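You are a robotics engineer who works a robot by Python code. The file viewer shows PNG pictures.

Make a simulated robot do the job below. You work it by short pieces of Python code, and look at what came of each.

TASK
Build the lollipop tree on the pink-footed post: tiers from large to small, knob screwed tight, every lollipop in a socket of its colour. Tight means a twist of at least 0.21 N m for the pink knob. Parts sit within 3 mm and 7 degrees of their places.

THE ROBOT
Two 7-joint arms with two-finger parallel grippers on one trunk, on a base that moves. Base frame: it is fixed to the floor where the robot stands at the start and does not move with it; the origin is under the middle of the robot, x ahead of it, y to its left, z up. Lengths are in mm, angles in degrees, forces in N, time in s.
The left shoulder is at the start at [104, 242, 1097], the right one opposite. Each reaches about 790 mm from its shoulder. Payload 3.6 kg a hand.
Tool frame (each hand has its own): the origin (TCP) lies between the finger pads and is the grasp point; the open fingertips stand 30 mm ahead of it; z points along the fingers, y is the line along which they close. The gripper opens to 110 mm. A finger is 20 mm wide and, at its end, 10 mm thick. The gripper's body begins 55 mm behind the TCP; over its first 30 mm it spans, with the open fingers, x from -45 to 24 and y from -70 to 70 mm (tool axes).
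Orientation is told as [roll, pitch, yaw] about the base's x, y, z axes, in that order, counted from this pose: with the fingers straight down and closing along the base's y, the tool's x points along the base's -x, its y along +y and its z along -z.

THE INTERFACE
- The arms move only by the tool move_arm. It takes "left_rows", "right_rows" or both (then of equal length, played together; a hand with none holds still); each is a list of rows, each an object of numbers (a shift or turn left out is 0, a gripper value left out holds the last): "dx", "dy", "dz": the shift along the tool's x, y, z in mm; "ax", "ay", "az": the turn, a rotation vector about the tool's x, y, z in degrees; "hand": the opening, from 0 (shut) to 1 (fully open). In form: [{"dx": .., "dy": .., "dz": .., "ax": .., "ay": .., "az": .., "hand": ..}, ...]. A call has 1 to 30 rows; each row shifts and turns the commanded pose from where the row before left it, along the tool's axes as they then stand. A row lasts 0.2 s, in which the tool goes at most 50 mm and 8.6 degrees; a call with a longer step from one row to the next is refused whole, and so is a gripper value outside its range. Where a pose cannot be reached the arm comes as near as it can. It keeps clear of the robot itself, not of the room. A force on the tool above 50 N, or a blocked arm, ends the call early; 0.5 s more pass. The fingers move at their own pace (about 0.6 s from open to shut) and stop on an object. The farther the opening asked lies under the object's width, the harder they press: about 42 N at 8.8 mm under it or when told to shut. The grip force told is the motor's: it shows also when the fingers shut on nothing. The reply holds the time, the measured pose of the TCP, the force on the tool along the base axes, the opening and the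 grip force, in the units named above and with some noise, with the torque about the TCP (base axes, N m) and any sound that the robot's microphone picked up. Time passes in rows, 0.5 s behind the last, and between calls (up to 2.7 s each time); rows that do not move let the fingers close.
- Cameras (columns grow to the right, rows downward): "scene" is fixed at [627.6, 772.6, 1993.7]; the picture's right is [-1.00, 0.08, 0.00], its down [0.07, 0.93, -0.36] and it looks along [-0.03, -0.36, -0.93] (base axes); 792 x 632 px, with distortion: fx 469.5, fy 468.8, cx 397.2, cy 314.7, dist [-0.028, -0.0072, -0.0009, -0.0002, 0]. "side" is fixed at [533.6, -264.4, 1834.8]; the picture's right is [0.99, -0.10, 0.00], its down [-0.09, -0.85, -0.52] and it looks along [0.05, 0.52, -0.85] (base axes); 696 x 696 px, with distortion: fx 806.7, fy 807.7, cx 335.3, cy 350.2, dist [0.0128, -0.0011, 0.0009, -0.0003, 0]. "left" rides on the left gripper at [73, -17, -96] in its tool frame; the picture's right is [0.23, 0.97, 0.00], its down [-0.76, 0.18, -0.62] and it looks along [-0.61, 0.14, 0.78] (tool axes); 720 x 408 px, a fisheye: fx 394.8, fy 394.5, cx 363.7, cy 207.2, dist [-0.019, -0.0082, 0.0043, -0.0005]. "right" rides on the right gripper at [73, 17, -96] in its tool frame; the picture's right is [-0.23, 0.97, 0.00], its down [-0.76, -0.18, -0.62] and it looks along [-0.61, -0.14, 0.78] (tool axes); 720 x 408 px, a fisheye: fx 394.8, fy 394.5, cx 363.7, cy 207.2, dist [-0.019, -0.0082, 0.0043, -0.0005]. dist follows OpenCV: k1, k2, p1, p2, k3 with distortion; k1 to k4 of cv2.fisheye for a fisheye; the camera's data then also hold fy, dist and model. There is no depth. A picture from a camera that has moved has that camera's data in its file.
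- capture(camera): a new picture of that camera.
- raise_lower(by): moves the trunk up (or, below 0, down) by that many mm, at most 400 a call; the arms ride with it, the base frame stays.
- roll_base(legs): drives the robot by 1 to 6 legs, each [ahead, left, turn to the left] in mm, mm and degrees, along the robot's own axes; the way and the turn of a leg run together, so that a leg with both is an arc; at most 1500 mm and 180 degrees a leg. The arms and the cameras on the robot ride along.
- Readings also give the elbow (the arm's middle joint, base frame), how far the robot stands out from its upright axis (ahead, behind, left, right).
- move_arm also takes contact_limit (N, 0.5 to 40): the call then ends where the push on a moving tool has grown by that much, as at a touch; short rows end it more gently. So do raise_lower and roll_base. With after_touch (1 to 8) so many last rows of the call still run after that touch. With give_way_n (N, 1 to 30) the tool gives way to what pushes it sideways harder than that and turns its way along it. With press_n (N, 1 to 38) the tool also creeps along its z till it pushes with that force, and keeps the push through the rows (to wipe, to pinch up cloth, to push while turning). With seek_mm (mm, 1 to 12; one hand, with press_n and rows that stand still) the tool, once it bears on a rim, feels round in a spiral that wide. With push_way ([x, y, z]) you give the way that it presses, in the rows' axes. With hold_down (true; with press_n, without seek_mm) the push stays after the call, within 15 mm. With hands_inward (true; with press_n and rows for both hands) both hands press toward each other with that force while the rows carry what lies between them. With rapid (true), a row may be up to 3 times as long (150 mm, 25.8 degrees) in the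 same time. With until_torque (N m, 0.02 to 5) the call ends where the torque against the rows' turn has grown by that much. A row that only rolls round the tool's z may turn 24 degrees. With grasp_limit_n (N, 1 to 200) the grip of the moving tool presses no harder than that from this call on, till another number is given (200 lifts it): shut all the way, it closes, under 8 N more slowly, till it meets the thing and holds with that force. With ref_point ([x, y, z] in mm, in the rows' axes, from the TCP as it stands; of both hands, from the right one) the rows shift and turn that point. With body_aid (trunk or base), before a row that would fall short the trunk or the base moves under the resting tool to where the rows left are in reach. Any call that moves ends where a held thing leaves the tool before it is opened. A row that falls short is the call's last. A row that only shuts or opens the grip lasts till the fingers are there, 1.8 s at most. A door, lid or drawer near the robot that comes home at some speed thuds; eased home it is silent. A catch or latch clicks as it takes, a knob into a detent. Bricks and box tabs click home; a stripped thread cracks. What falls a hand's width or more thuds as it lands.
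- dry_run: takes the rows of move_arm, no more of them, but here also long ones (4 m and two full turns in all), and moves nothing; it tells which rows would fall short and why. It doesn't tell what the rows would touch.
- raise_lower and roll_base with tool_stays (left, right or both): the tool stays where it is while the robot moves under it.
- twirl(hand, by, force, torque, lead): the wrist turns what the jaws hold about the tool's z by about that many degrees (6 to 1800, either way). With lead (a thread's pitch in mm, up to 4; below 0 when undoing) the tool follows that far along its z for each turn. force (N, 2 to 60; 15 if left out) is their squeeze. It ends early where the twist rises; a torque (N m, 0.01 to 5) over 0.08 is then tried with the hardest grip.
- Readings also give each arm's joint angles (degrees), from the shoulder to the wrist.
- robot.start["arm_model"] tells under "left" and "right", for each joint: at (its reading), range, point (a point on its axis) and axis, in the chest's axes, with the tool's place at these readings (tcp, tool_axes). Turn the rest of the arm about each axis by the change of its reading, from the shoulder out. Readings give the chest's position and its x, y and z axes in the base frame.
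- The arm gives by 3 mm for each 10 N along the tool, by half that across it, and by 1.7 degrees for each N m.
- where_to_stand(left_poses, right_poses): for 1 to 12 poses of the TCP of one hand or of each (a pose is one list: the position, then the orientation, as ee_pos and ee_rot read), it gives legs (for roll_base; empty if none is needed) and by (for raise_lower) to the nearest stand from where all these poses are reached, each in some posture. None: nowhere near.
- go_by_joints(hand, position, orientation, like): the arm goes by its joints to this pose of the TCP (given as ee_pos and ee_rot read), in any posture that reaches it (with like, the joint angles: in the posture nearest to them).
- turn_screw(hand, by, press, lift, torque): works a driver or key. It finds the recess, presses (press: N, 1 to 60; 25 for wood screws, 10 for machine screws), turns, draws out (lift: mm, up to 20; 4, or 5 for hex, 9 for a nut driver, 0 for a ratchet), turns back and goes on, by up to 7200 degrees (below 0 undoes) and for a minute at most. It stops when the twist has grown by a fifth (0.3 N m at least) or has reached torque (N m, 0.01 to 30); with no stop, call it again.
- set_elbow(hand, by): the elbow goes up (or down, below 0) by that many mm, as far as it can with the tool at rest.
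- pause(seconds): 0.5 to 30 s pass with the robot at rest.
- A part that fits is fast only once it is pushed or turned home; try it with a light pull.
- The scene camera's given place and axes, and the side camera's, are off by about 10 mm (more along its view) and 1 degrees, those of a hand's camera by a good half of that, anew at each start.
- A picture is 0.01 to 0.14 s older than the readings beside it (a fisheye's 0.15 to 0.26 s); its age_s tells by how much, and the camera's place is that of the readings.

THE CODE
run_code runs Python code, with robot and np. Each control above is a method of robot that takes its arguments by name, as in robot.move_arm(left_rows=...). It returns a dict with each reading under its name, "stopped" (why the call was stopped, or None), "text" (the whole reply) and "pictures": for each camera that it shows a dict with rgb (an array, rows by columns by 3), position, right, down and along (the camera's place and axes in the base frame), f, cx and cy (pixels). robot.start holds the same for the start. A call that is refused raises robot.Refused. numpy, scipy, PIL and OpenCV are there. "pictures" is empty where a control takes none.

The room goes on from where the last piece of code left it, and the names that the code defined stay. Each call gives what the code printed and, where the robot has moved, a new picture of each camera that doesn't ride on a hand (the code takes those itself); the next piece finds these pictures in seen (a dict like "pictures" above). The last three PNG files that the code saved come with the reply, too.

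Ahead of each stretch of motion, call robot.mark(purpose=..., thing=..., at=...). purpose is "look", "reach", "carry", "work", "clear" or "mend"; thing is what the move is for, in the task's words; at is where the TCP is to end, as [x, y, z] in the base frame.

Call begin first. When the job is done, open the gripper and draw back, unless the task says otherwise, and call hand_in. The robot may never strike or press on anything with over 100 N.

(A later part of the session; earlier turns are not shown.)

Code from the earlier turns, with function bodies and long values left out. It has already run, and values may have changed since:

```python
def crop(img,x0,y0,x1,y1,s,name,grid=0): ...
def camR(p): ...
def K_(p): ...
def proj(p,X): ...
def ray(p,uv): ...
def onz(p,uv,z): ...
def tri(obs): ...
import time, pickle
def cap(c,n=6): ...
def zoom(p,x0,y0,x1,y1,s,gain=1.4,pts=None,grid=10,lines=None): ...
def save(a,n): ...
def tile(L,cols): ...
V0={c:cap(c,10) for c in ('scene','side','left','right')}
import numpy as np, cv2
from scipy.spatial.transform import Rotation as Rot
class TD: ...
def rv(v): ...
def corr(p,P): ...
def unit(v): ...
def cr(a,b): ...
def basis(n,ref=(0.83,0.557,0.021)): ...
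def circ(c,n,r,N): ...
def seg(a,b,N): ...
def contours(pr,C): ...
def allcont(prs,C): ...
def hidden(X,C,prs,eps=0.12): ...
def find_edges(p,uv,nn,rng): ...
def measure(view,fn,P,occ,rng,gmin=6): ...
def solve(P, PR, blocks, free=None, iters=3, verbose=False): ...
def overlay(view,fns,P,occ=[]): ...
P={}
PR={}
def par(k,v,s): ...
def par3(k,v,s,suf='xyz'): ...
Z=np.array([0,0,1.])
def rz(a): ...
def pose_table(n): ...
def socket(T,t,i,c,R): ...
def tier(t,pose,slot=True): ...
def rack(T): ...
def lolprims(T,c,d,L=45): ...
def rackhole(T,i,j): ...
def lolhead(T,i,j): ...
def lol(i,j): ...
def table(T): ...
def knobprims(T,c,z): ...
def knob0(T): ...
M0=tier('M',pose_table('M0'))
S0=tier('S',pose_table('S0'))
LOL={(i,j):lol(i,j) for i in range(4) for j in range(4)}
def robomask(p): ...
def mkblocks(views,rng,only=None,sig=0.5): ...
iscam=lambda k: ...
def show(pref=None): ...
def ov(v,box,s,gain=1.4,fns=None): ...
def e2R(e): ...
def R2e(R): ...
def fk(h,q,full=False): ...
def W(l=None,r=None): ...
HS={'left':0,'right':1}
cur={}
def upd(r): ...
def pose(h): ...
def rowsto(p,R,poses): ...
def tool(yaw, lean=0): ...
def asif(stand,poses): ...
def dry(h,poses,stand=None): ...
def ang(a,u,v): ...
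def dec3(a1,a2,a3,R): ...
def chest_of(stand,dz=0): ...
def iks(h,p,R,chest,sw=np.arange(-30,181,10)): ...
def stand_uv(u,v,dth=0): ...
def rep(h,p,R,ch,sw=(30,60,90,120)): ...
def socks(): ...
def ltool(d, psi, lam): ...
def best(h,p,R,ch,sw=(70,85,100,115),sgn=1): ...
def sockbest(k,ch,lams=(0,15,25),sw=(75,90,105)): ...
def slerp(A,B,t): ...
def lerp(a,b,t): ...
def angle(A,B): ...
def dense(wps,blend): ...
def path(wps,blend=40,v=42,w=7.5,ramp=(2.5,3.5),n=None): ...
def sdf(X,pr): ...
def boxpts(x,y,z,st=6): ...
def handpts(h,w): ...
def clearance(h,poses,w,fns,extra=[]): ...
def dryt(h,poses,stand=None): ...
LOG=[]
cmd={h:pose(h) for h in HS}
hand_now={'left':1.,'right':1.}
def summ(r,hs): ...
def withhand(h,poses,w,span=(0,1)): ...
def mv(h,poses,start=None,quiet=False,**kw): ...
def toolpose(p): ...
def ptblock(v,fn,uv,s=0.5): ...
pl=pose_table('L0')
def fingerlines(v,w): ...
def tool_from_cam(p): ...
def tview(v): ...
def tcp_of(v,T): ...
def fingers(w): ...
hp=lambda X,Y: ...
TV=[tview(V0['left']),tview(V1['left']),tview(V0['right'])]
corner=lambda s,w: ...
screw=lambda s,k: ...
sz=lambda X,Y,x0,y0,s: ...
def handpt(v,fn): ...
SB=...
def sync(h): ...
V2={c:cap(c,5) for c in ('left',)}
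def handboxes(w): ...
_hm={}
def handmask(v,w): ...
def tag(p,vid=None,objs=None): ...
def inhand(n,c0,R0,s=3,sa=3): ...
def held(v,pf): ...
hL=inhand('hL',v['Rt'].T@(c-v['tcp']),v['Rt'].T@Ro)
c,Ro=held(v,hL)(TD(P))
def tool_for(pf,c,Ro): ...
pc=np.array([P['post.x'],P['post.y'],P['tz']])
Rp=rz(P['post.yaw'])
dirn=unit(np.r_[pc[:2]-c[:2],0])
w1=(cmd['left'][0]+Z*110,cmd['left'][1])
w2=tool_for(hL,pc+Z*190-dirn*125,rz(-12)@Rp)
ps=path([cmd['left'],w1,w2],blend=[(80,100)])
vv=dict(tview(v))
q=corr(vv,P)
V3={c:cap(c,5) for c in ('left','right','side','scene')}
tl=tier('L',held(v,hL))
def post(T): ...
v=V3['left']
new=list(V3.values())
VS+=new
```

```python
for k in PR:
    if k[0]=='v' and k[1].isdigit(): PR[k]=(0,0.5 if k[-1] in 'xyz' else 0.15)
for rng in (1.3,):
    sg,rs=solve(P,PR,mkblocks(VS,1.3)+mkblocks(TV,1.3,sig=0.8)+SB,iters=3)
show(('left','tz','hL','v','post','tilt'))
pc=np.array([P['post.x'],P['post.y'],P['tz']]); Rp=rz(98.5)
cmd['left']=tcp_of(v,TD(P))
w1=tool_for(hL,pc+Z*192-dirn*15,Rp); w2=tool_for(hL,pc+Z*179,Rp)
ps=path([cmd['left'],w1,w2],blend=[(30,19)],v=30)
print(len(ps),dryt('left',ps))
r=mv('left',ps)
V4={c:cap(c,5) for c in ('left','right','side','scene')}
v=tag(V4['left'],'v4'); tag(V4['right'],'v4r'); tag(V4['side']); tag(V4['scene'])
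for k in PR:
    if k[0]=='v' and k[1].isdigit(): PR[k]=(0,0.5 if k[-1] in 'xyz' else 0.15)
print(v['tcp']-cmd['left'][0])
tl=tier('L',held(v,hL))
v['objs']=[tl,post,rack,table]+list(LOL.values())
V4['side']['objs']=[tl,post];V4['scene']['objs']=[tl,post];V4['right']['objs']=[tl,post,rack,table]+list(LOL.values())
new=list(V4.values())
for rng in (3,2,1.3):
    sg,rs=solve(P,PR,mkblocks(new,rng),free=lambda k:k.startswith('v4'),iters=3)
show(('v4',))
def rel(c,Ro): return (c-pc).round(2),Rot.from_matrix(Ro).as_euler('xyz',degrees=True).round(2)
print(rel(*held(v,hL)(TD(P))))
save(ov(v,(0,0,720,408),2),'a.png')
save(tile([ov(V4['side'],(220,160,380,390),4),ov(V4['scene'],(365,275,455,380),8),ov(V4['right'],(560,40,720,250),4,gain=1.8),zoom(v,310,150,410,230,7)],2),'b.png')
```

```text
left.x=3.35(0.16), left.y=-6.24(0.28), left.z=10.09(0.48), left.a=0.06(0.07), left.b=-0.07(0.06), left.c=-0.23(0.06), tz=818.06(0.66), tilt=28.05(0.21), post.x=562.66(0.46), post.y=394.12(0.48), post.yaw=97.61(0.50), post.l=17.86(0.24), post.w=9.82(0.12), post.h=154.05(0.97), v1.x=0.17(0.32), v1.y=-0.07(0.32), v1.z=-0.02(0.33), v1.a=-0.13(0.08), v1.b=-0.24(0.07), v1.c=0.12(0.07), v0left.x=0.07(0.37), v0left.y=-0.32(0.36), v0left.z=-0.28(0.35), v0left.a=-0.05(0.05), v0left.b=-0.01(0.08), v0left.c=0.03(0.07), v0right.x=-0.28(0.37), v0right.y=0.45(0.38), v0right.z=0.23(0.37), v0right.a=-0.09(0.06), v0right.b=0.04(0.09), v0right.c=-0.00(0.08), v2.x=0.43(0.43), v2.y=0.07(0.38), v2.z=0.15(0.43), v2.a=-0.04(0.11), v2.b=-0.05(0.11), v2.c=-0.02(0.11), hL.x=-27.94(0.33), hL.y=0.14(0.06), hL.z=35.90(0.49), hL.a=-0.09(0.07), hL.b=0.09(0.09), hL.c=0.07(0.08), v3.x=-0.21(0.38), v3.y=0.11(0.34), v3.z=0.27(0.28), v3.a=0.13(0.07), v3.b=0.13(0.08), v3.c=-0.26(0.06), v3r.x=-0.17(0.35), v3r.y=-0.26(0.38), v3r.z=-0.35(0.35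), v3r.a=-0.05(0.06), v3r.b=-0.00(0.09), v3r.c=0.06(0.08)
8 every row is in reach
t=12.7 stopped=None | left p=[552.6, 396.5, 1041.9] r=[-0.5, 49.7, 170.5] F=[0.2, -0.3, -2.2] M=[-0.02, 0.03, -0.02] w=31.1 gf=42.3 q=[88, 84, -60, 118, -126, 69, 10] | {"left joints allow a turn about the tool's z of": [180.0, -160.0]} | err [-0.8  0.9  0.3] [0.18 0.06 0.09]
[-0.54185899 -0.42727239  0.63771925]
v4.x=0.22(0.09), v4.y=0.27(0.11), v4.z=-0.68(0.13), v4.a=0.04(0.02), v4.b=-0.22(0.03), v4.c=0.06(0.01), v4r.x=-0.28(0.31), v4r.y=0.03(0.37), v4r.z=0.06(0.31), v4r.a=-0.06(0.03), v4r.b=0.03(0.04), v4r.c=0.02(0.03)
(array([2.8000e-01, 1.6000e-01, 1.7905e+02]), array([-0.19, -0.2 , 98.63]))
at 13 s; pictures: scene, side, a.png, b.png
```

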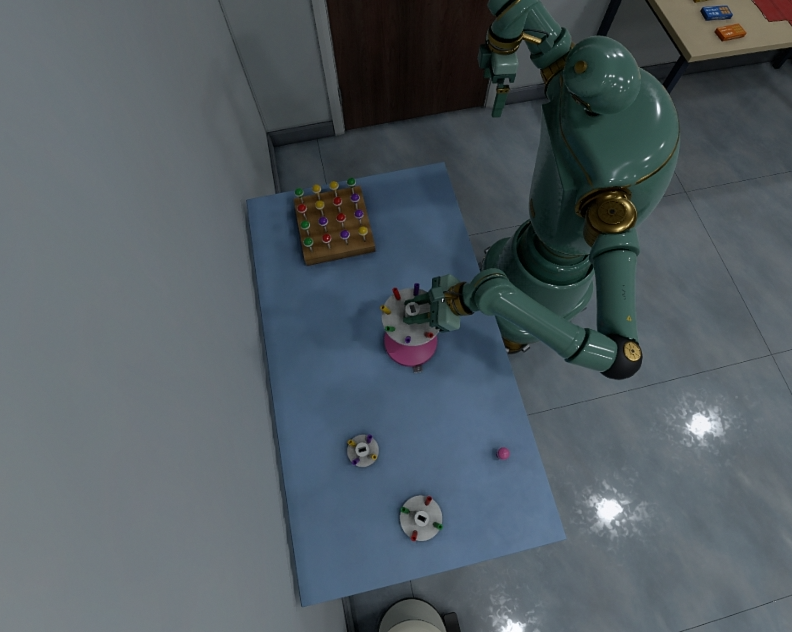

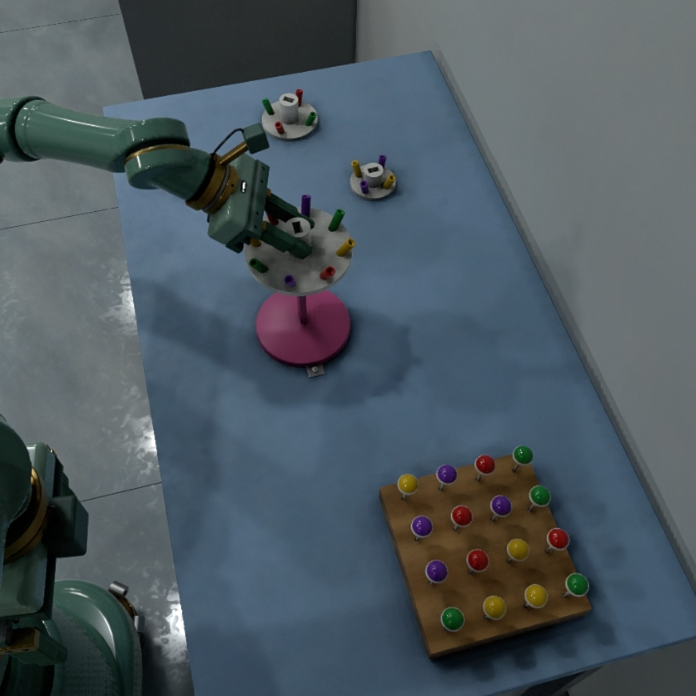

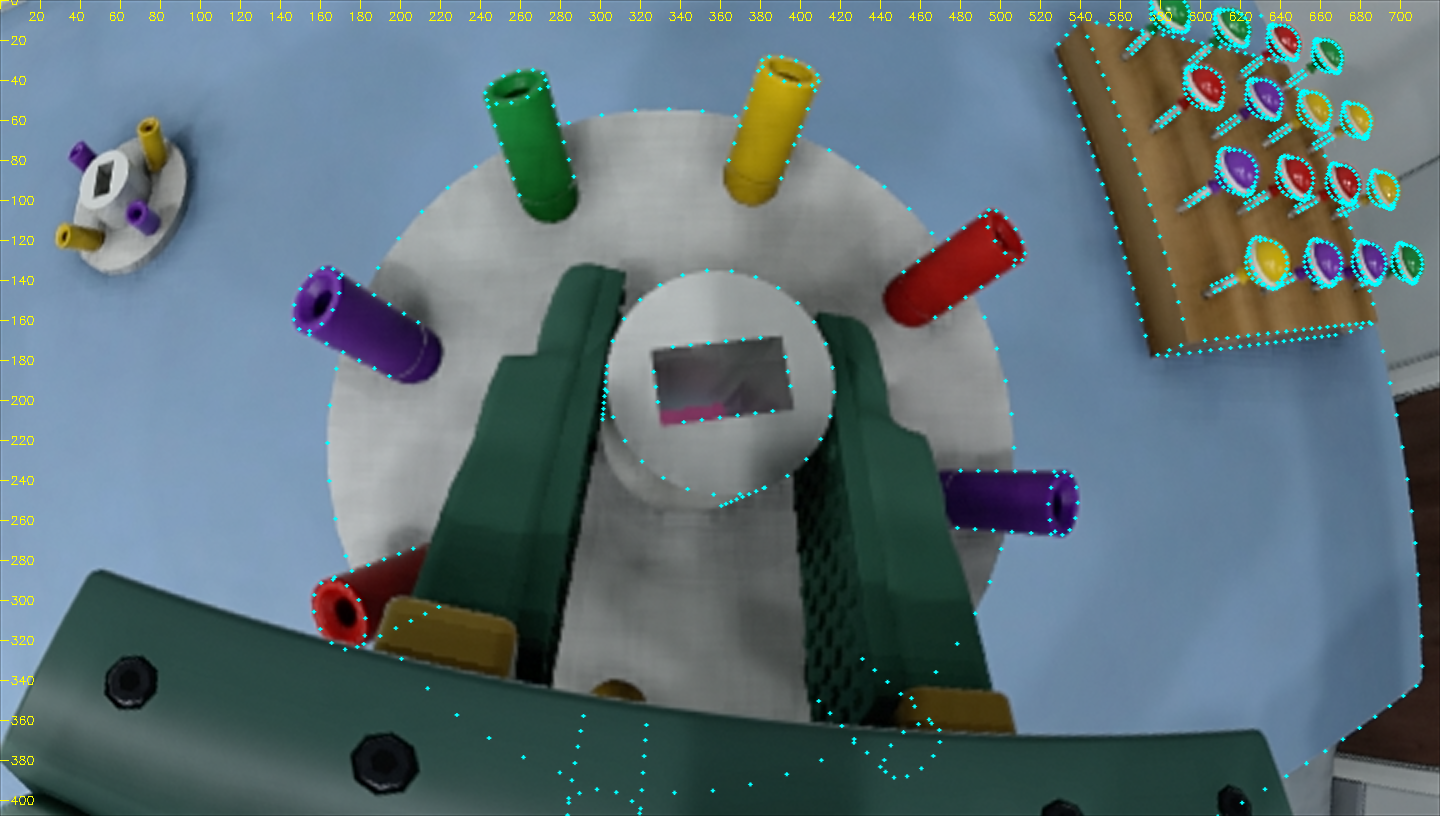

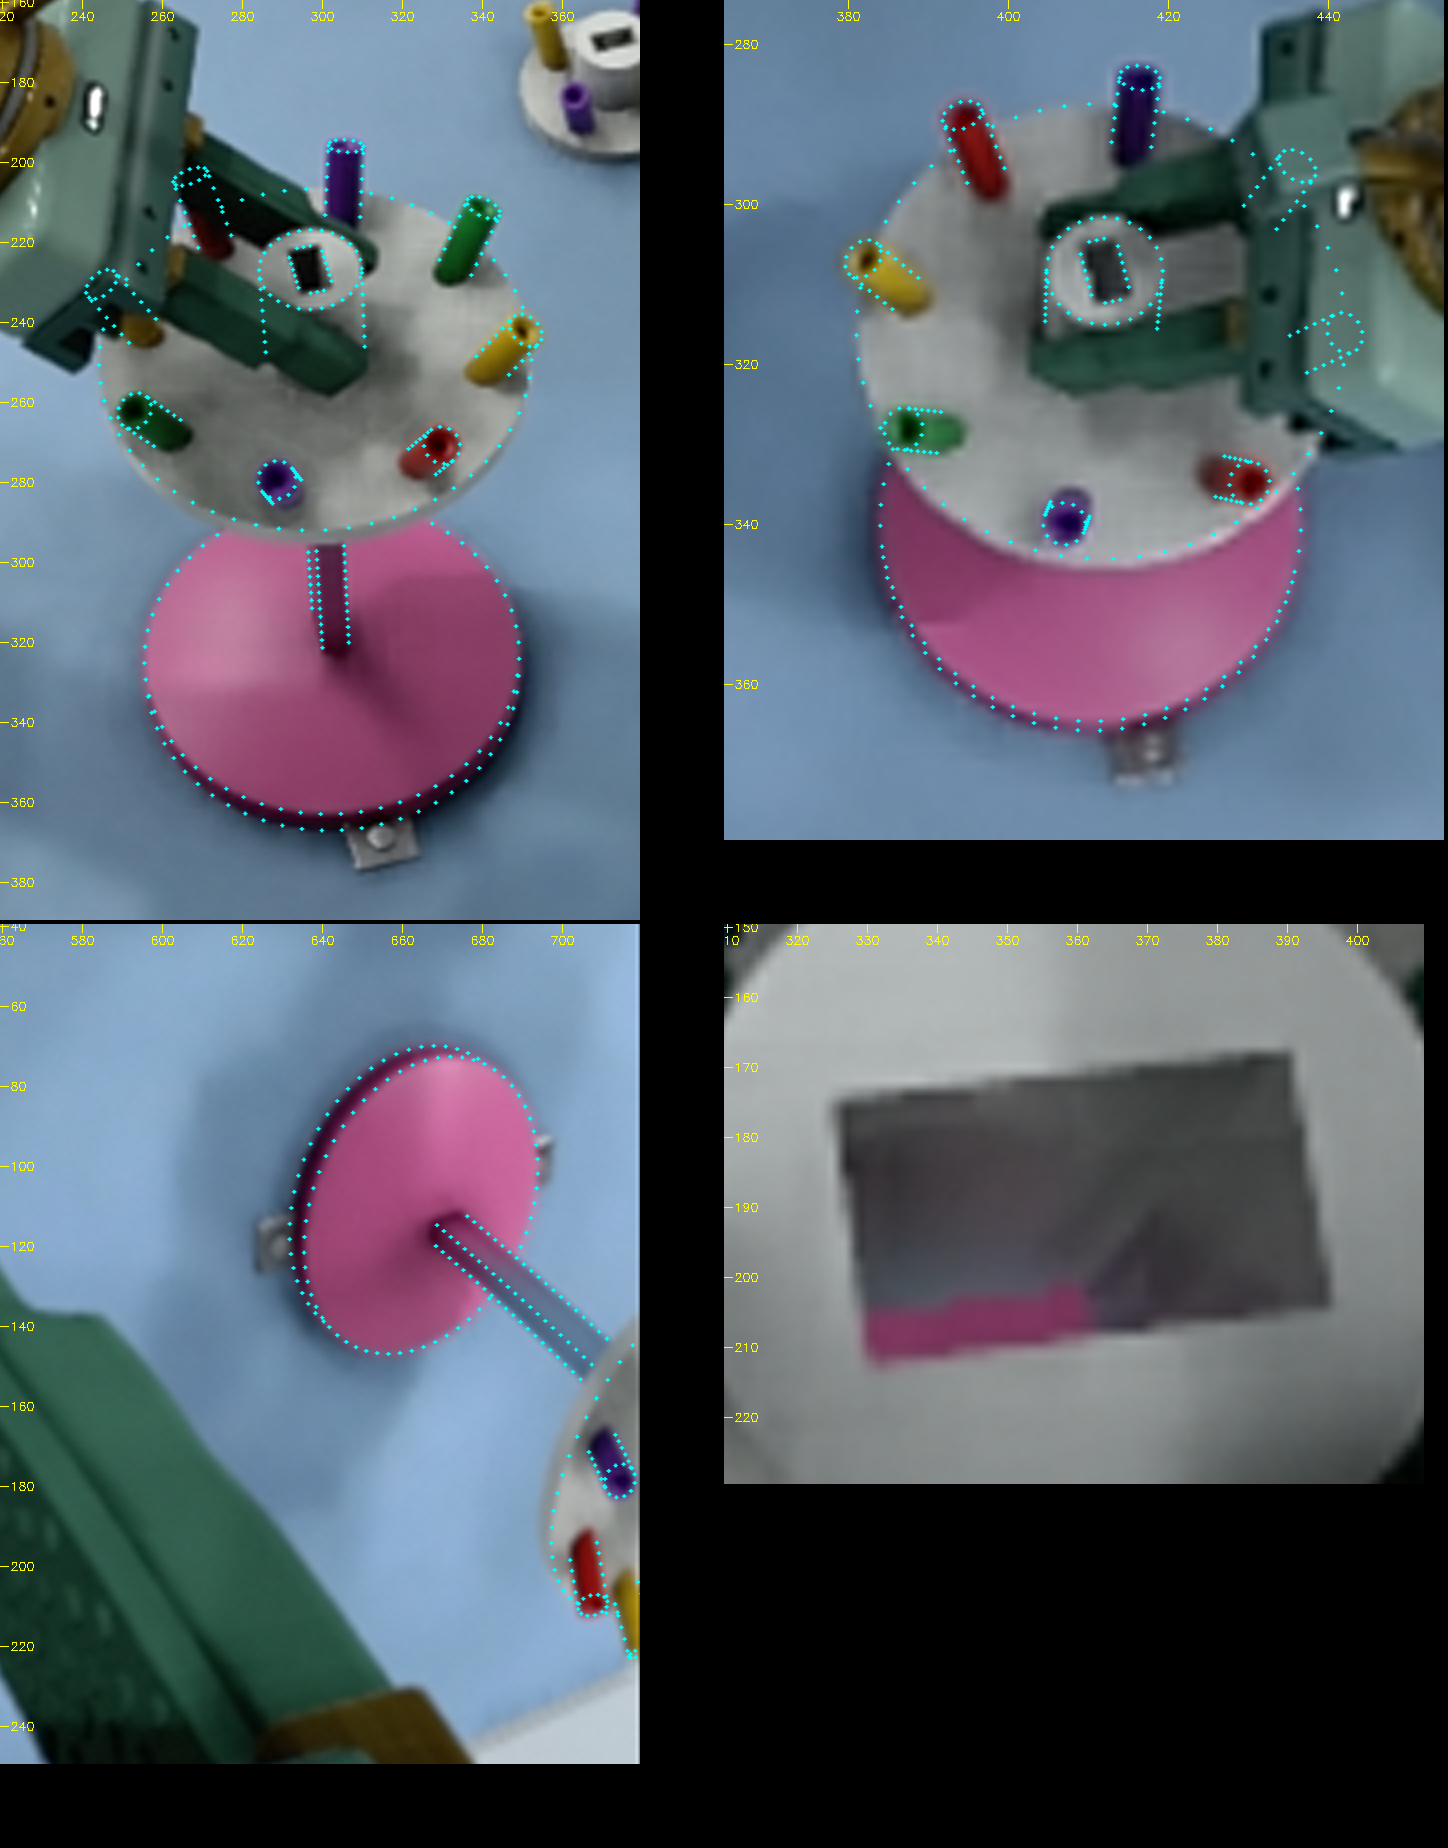

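```python
VS+=new
cmd['left']=tcp_of(v,TD(P))
zs=[175,170,164,159,157,155,153,150]+list(np.linspace(150,28,14)[1:])+[25.5,24,22.5,21,19.5,18]
ps=[tool_for(hL,pc+Z*z,Rp) for z in zs]
r=mv('left',ps,contact_limit=8)
print(r['text'].split('\n')[0:3])
V5={c:cap(c,4) for c in ('left','side','scene')}
v=tag(V5['left'],'v5'); print(rel(*held(v,hL)(TD(P))))
tl=tier('L',held(v,hL))
save(zoom(v,0,0,720,408,2,pts=overlay(v,[tl,post],P),grid=50),'a.png')
```

```text
t=20.8 stopped=stopped in row 26 (left hand): the force on the tool changed by as much as was asked; the commanded pose now lies on the row's line, as far along as the tool got | left p=[553.9, 396.6, 887.4] r=[-0.1, 49.9, 170.8] F=[-0.6, 0.7, 2.4] M=[0.1, 0.01, 0.01] w=31.1 gf=41.5 q=[69, 84, -70, 117, -142, 42, 32] | {"left joints allow a turn about the tool's z of": [200.0, -140.0], 'stopped in row 26 (left hand)': "the force on the tool changed by as much as was asked; the commanded pose now lies on the row's line, as far along as the tool got"} | err [0.5 1.  6.8] [-0.1  -0.09  0.09]
['t: 20.8', 'left_ee_pos: [553.9, 396.6, 887.4]', 'left_ee_rot: [-0.1, 49.9, 170.8]']
(array([ 0.09,  0.04, 24.71]), array([-2.000e-02,  1.600e-01,  9.854e+01]))
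at 21 s; pictures: scene, side, a.png
```

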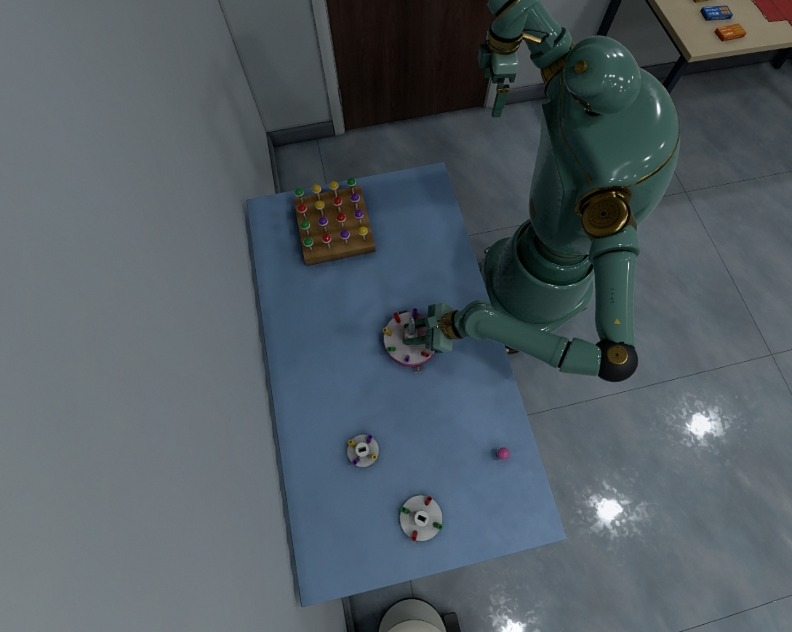

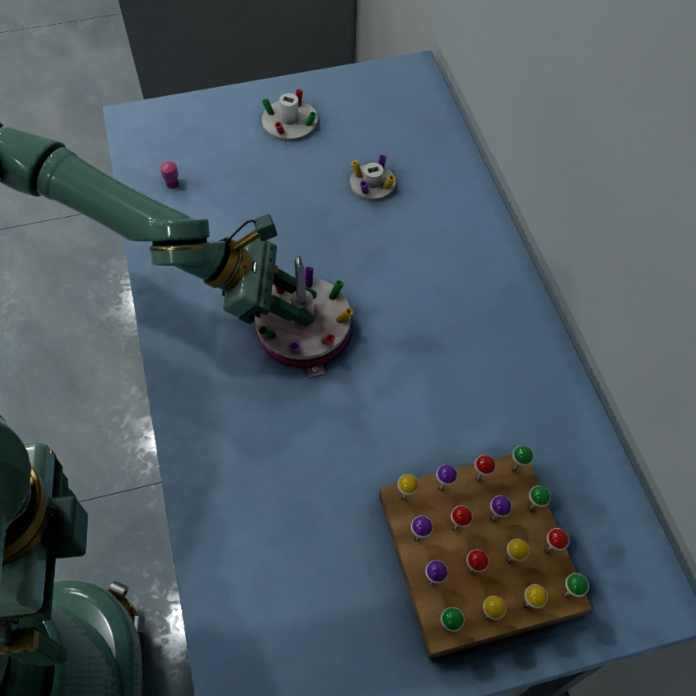

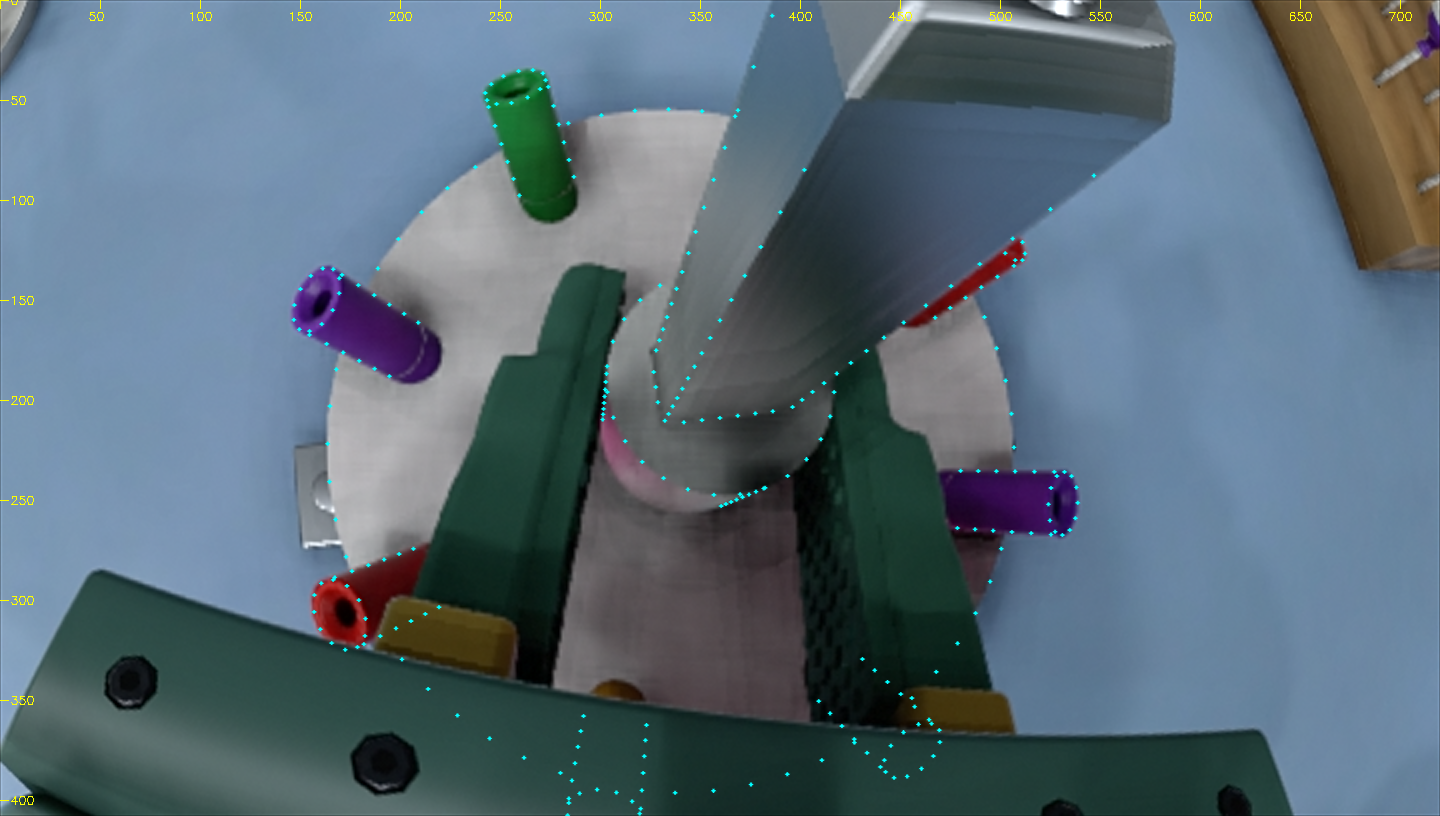

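```python
v['objs']=[tl,post,rack]
for k in PR:
    if k[0]=='v' and k[1].isdigit(): PR[k]=(0,0.5 if k[-1] in 'xyz' else 0.15)
for rng in (3,2): solve(P,PR,mkblocks([v],rng),free=lambda k:k.startswith('v5'),iters=3)
V5['side']['objs']=[tl,post];V5['scene']['objs']=[tl,post];tag(V5['side']);tag(V5['scene'])
VS+=list(V5.values())
sg,rs=solve(P,PR,mkblocks(VS,1.5)+mkblocks(TV,1.3,sig=0.8)+SB,iters=3)
show(('post','tz','tb','v5','tilt','sl','sw','M0','S0','kn')); pc=np.array([P['post.x'],P['post.y'],P['tz']]); print(rel(*held(v,hL)(TD(P))))
# where the post meets the foot, from the start picture
q=corr(V0['left'],P); Rp=rz(P['post.yaw']); print([(z,proj(q,pc+Rp[:,1]*P['post.w']/2+Z*z).round(1).tolist()) for z in (20,22,24,26)])
def tag(p,vid=None,objs=None):
    c=p['cam']; p['mask']=robomask(p)
    if c in HS:
        p['tcp'],p['Rt']=tool_from_cam(p); p['w']=cur[c+'_gripper_width']; p['mask']=p['mask']|handmask(p,p['w'])
        if vid:
            p['id']=vid; par3(vid,(0,0,0),0.5); par3(vid,(0,0,0),0.15,'abc')
    if objs is not None: p['objs']=objs
    return p
def onpost(n):
    return lambda T:(np.array([T['post.x']+T[n+'.x'],T['post.y']+T[n+'.y'],T['tz']+T[n+'.z']]),rv([T[n+'.a'],T[n+'.b'],0])@rz(T['post.yaw']+T[n+'.c']))
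def mkon(n,z,c=0):
    par3(n,(0,0,z),0.4); par(n+'.z',z,1.5); par3(n,(0,0,0),0.4,'abc'); par(n+'.c',c,1.5); return onpost(n)
pL=mkon('L1',24.5); L1=tier('L',pL)
TO=np.array([P['tb.x'],P['tb.y']]);TA=rz(P['tb.yaw'])[:2,:2]; print('post uv',TA.T@(pc[:2]-TO))
uvp=TA.T@(pc[:2]-TO); st=stand_uv(-222,uvp[1]-29,9); print(st)
sync('left');sync('right'); p,R=cmd['left']
Rtr=tool(-182.5)
pl_=[(p,R,48/110)]+withhand('left',path([(p,R),(p-R[:,2]*85,R),((505,390,1040),slerp(R,Rtr,0.65)),((545,380,1085),Rtr)],blend=[35,50],v=36),None)
rw=asif(st,[((740,40,1085),tool(-80,10))])[0]; print(rw[0],R2e(rw[1]))
pr_=path([cmd['right'],rw],n=len(pl_))
print(len(pl_),dryt('left',pl_),dryt('right',pr_),clearance('left',pl_,48,[post,L1]),clearance('right',pr_,110,[rack]))
print(max(np.linalg.norm(b[0]-a[0]) for a,b in zip(pr_[:-1],pr_[1:])),max(angle(a[1],b[1]) for a,b in zip(pr_[:-1],pr_[1:])))
```

```text
tz=818.45(0.56), sl=18.77(0.09), sw=10.62(0.05), tilt=28.05(0.17), M0.x=575.24(0.68), M0.y=829.37(0.61), M0.yaw=-27.96(0.16), S0.x=702.16(0.58), S0.y=667.57(0.54), S0.yaw=10.12(0.24), post.x=562.25(0.35), post.y=394.21(0.32), post.yaw=98.06(0.25), post.l=17.83(0.12), post.w=9.96(0.10), post.h=154.06(0.97), tb.x=243.15(0.76), tb.y=901.96(0.68), tb.yaw=8.62(0.05), tb.a=614.66(20.00), tb.b=1098.22(0.90), kn.x=368.50(0.58), kn.y=702.08(0.53), kn.r=13.08(0.12), kn.h=40.16(0.34), kn.r0=10.38(0.22), kn.h0=15.01(6.00), sw.x=22.73(0.39), sw.z=-64.00(0.45), sw.a=25.23(0.14), sw.b=45.99(0.24), v5.x=0.33(0.29), v5.y=-0.51(0.28), v5.z=-0.27(0.29), v5.a=0.04(0.06), v5.b=0.11(0.08), v5.c=0.13(0.06)
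(array([ 0.48, -0.31, 24.21]), array([9.000e-02, 8.000e-02, 9.871e+01]))
[(20, [[438.3, 194.5]]), (22, [[438.5, 195.3]]), (24, [[438.7, 196.0]]), (26, [[438.9, 196.7]])]
post uv [ 239.37150199 -549.84655684]
(np.float64(110.44167162504758), np.float64(296.3751032295138), np.float64(17.62201257027499))
[ 522.40195173 -434.93457348 1085.        ] [  0.         -10.         -97.62201257]
14 every row is in reach every row is in reach {'finger': (7.9, 2), 'body': (17.7, 0), 'cam': (25.1, 0)} {'finger': (235.3, 13), 'body': (316.5, 13), 'cam': (334.2, 13)}
39.65793433136491 8.909340801665762
at 21 s; pictures: scene, side
```

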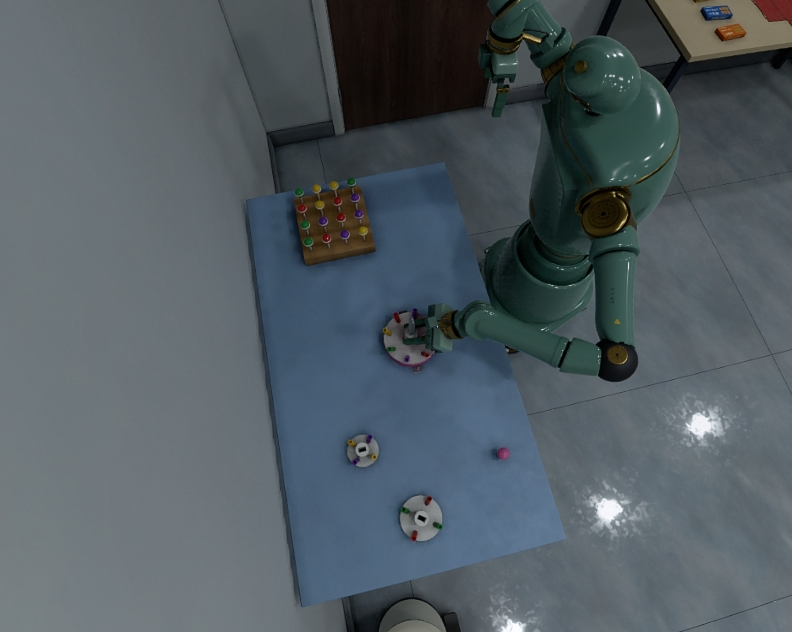

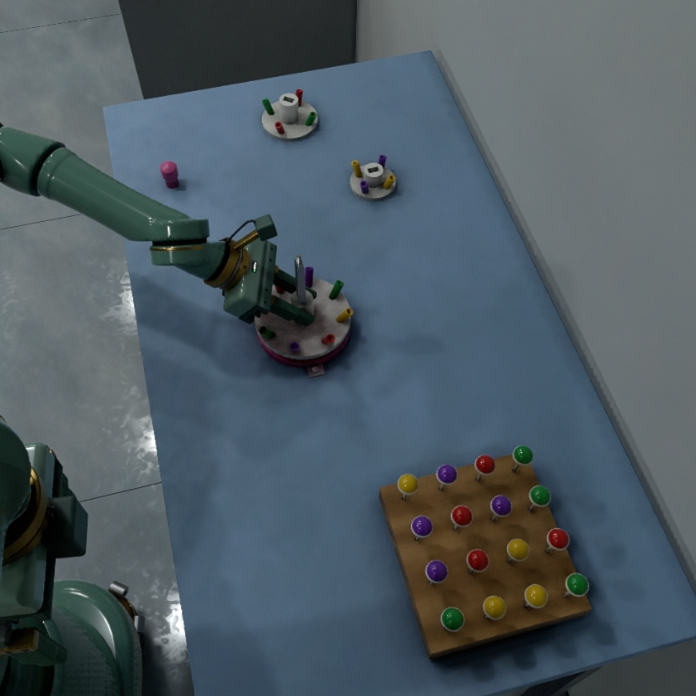

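```python
def mv2(pl_,pr_,**kw):
    r=robot.move_arm(left_rows=rowsto(*cmd['left'],pl_),right_rows=rowsto(*cmd['right'],pr_),**kw); upd(r); LOG.append(('both',(pl_,pr_),kw,r['text']))
    for h,ps in (('left',pl_),('right',pr_)):
        cmd[h]=(np.array(ps[-1][0],float),ps[-1][1])
        for x in ps:
            if len(x)>2 and x[2] is not None: hand_now[h]=x[2]
    print(summ(r,['left','right'])); return r
robot.mark(purpose='clear',thing='large tier',at=[545,380,1085])
r=mv('left',[(p,R,50/110)])
pl_=path([(p,R),(p-R[:,2]*85,R),((505,390,1040),slerp(R,Rtr,0.65)),((545,380,1085),Rtr)],blend=[35,50],v=36,n=16)
pr_=withhand('right',path([cmd['right'],rw],n=16),40)
r=mv2(pl_,pr_)
if r['stopped'] is None:
    th=st[2]-0.1; d=np.array([st[0]+1.7,st[1]-2.3,0]); leg=rz(-0.1-th/2)@d/np.sinc(np.radians(th/2)/np.pi); print(leg,th)
    robot.mark(purpose='reach',thing='middle tier',at=[575,829,876])
    r=robot.roll_base(legs=[[round(leg[0],1),round(leg[1],1),round(th,1)]]); upd(r); print(r['text'])
```

```text
t=21.4 stopped=None | left p=[552.9, 394.5, 887.0] r=[-0.1, 49.8, 170.8] F=[0.6, 1.1, 0.3] M=[0.02, -0.03, 0.03] w=50.3 gf=0.1 q=[69, 84, -70, 117, -143, 42, 32] | {'left_mean force': [-0.49, -0.02, 0.69], 'right_mean force': [0.48, -0.12, -0.04], "left joints allow a turn about the tool's z of": [200.0, -140.0]} | err [-0.6 -1.3 -0.3] [0.07 0.05 0.05]
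t=25.8 stopped=None | left p=[544.6, 379.3, 1085.3] r=[0.3, 0.0, 177.5] F=[0.1, -0.4, -0.8] M=[-0.04, -0.02, 0.02] w=50.3 gf=0.0 q=[123, 55, -86, 81, -139, 144, -32] | right p=[521.1, -435.3, 1087.0] r=[-0.2, -9.9, -97.3] F=[-0.6, -0.3, 0.4] M=[-0.05, -0.02, 0.03] w=40.0 gf=0.0 q=[144, 58, -115, 84, -130, 135, -111] | {"left joints allow a turn about the tool's z of": [150.0, -220.0], "right joints allow a turn about the tool's z of": [300.0, -70.0]}
[156.71195271 274.35910121   0.        ] 17.52201257027499
t: 28.9
left_ee_pos: [519.2, 820.7, 1085.6]
left_ee_rot: [0.2, 0.0, -165.1]
left_wrist_force: [0.5, 0.1, -0.4]
left_moment: [-0.05, -0.02, 0.0]
left_gripper_width: 50.3
left_grasp_force: 0.1
left_joint angles: [123.3, 54.7, -86.3, 80.7, -138.7, 144.5, -31.9]
left_elbow: [247.1, 840.2, 1164.2]
right_ee_pos: [742.6, 37.8, 1087.1]
right_ee_rot: [-0.2, -9.9, -79.8]
right_wrist_force: [0.0, 0.1, -0.8]
right_moment: [0.01, -0.02, 0.02]
right_gripper_width: 40.0
right_grasp_force: 0.1
right_joint angles: [143.5, 57.5, -115.5, 83.9, -129.7, 135.1, -111.4]
right_elbow: [508.2, -96.3, 1210.4]
trunk travel left (down, up): [-214.0, 549.0]
robot x, y, heading: [112.8, 293.3, 17.8]
stands out: [647.0, 327.0, 544.0, 560.0]
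chest position: [193.8, 320.4, 1100.6]
chest axes: [[0.9263, 0.294, -0.2356], [-0.3026, 0.9531, -0.0006], [0.2244, 0.0718, 0.9718]]
at 29 s; pictures: scene, side
```

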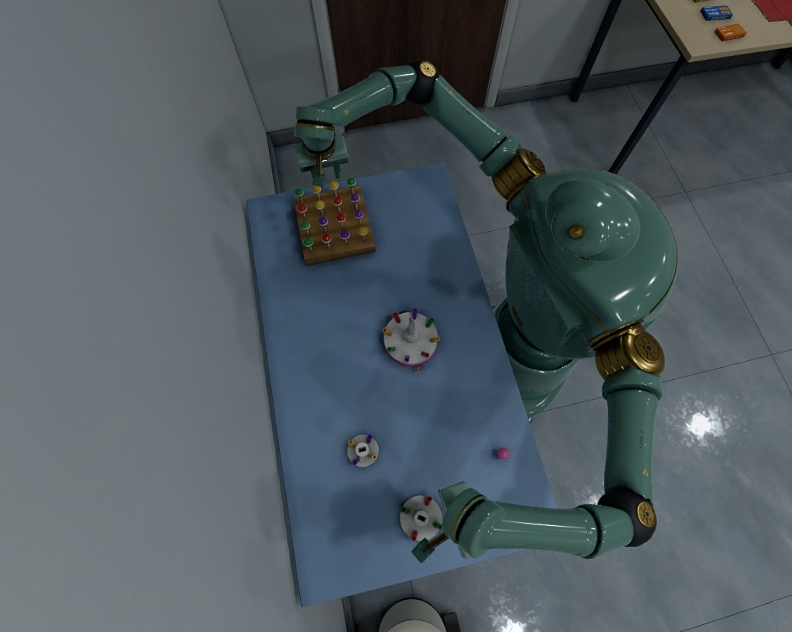

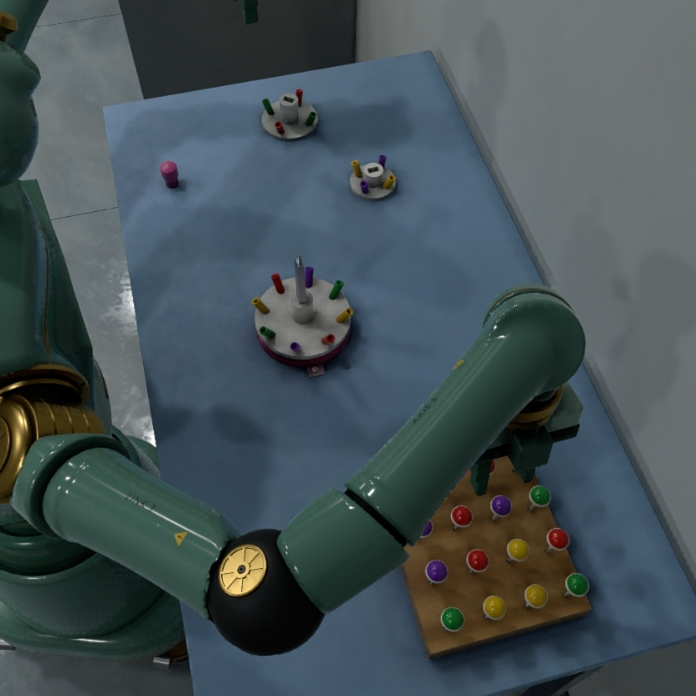

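```python
V6={c:cap(c,5) for c in ('left','right','side','scene')}
tag(V6['left'],'v6',[M0,S0,knob0,table,L1,post]); tag(V6['right'],'v6r',[rack,table]+list(LOL.values())); tag(V6['side'],None,[L1,post]); tag(V6['scene'],None,[L1,post])
save(ov(V6['left'],(0,0,720,408),2),'a.png'); save(ov(V6['right'],(0,0,720,408),2,gain=1.8),'b.png')
```

```text
at 29 s; pictures: a.png, b.png
```

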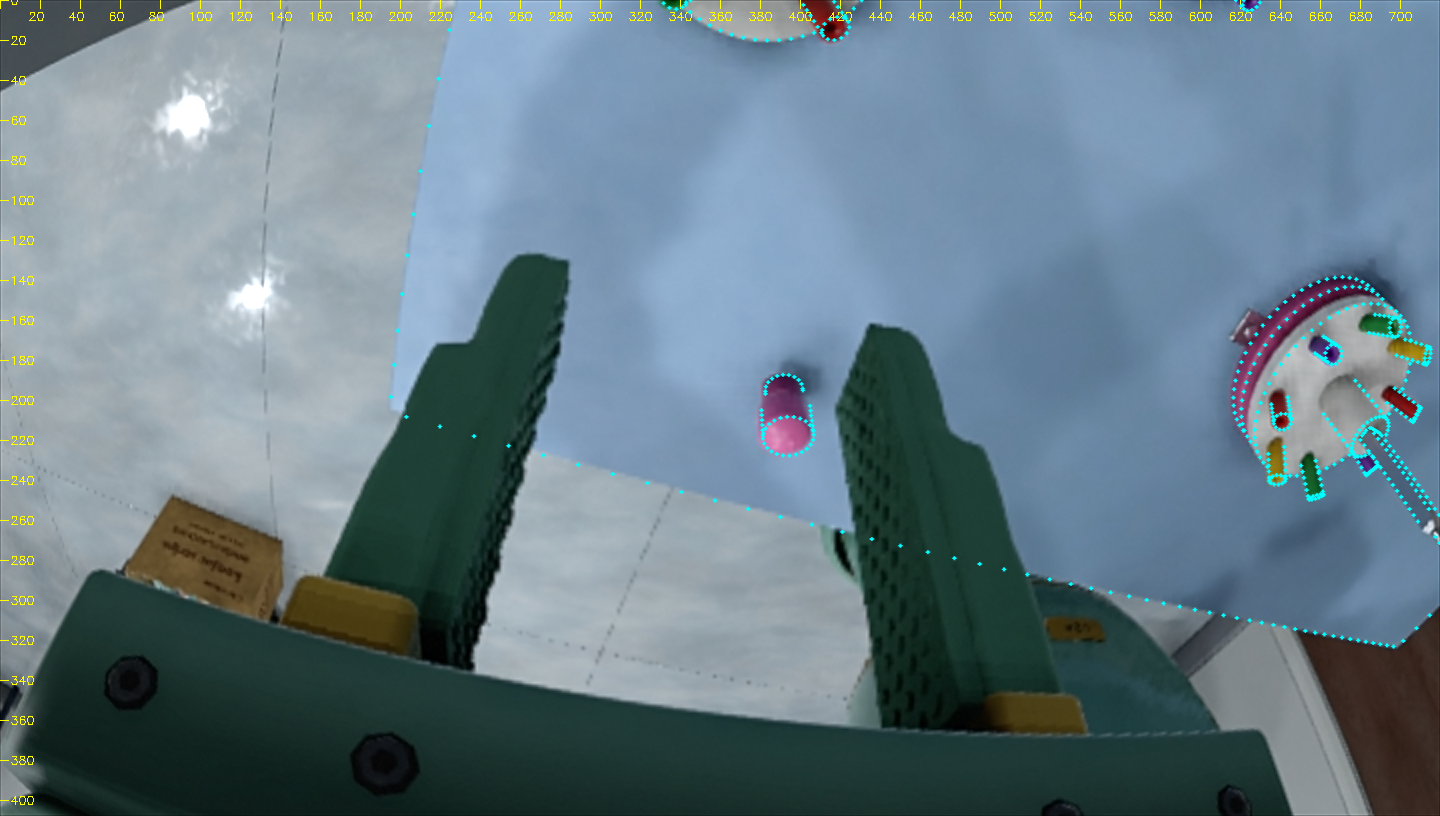

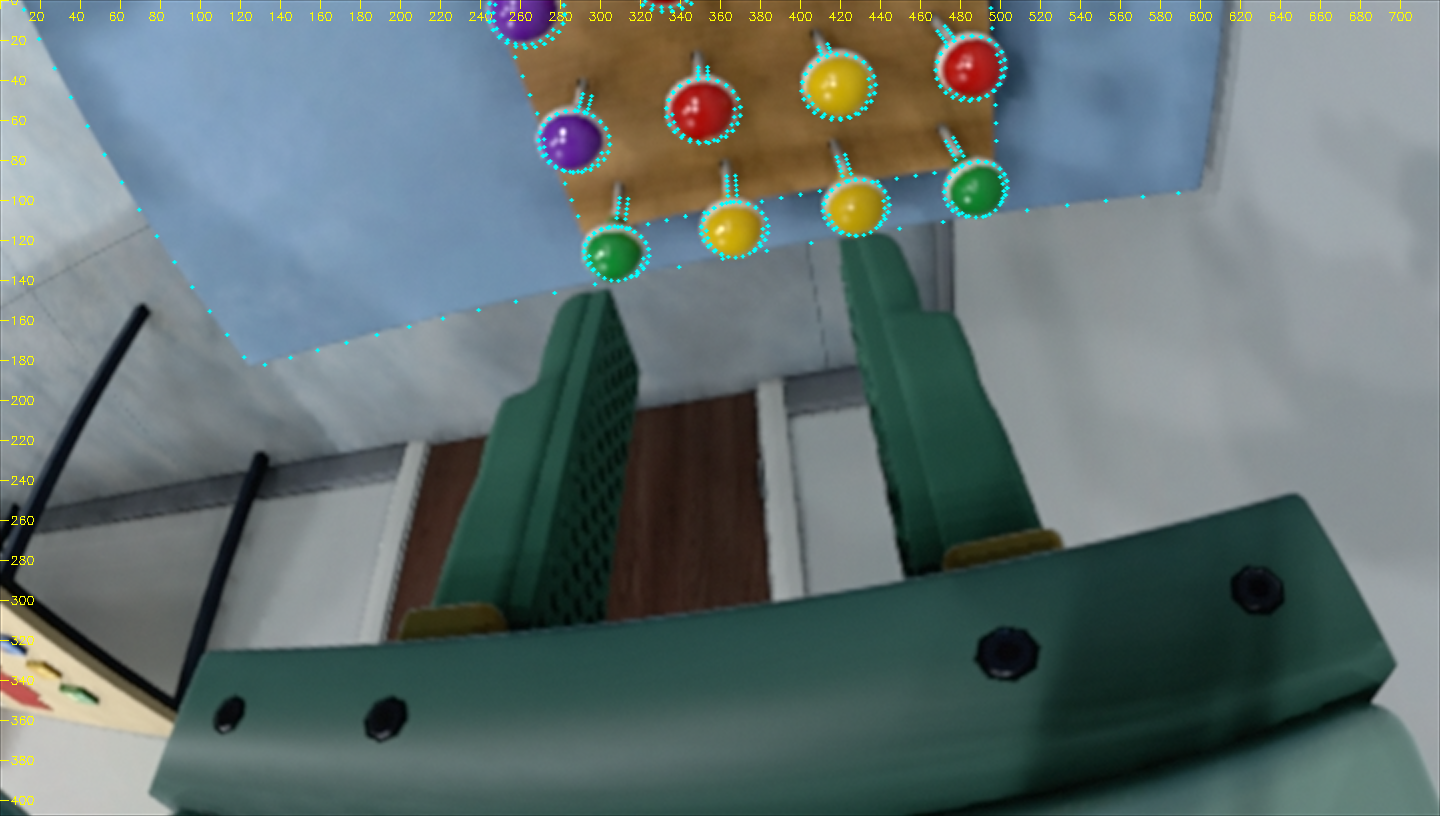

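```python
new=list(V6.values())
for rng in (3,2): solve(P,PR,mkblocks(new,rng),free=lambda k:k.startswith(('v6','L1')),iters=3)
VS+=new
t0=time.time(); sg,rs=solve(P,PR,mkblocks(VS,1.4)+mkblocks(TV,1.3,sig=0.8)+SB,iters=3); print(time.time()-t0)
show(('v6','L1','M0','S0','kn','post','tz','right','left'))
pc=np.array([P['post.x'],P['post.y'],P['tz']])
cmd['left']=tcp_of(V6['left'],TD(P)); cmd['right']=tcp_of(V6['right'],TD(P))
RM=tool(-163); gM=np.array([P['M0.x'],P['M0.y'],P['tz']+P['M.H']+8])
ps=path([cmd['left'],(gM+Z*95,RM),(gM,RM)],blend=[(60,45)],v=36,ramp=(2.5,5))
R2=rz(98.5-180-P['M0.yaw'])@RM
print(len(ps),dryt('left',ps+[(gM+Z*200,RM),(pc+Z*250,R2),(pc+Z*132,R2)]),clearance('left',ps,50,[M0,S0]))
r=mv('left',ps+[(gM,RM,0.)])
V7={c:cap(c,4) for c in ('left',)}
v=tag(V7['left'],'v7',[M0]); print(v['tcp']-gM)
save(ov(v,(0,0,720,408),2),'a.png')
```

```text
10.594851970672607
left.x=3.29(0.13), left.y=-5.84(0.22), left.z=9.91(0.39), left.a=0.09(0.06), left.b=-0.08(0.05), left.c=-0.34(0.05), right.x=-0.87(0.16), right.y=-0.74(0.25), right.z=2.67(0.39), right.a=0.02(0.07), right.b=-0.47(0.06), right.c=0.05(0.06), tz=818.14(0.46), M0.x=573.95(0.44), M0.y=830.00(0.42), M0.yaw=-27.91(0.14), S0.x=701.27(0.38), S0.y=668.37(0.38), S0.yaw=10.25(0.23), post.x=561.81(0.24), post.y=394.77(0.23), post.yaw=98.32(0.21), post.l=17.76(0.11), post.w=10.00(0.09), post.h=154.08(0.97), kn.x=367.29(0.40), kn.y=702.63(0.36), kn.r=13.17(0.08), kn.h=40.18(0.24), kn.r0=10.47(0.15), kn.h0=15.02(6.00), L1.x=0.56(0.08), L1.y=-0.20(0.10), L1.z=24.10(0.15), L1.a=-0.10(0.09), L1.b=-0.18(0.10), L1.c=0.46(0.22), v6.x=0.23(0.41), v6.y=-0.52(0.38), v6.z=0.52(0.33), v6.a=0.02(0.05), v6.b=0.04(0.07), v6.c=0.03(0.05), v6r.x=0.24(0.34), v6r.y=-0.72(0.37), v6r.z=-0.36(0.30), v6r.a=0.00(0.08), v6r.b=-0.02(0.07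), v6r.c=0.16(0.07)
10 every row is in reach {'finger': (9.1, 7), 'body': (63.0, 9), 'cam': (101.8, 9)}
t=32.1 stopped=None | left p=[575.2, 829.9, 876.9] r=[0.0, -0.3, -163.2] F=[0.6, -0.2, 0.7] M=[0.01, -0.01, 0.01] w=30.4 gf=42.2 q=[94, 49, -80, 73, -133, 111, -14] | {"left joints allow a turn about the tool's z of": [160.0, -200.0]} | err [ 1.2 -0.1  0.4] [-0.09  0.29 -0.2 ]
[ 1.31180062 -0.16384761  0.70935203]
at 32 s; pictures: scene, side, a.png
```

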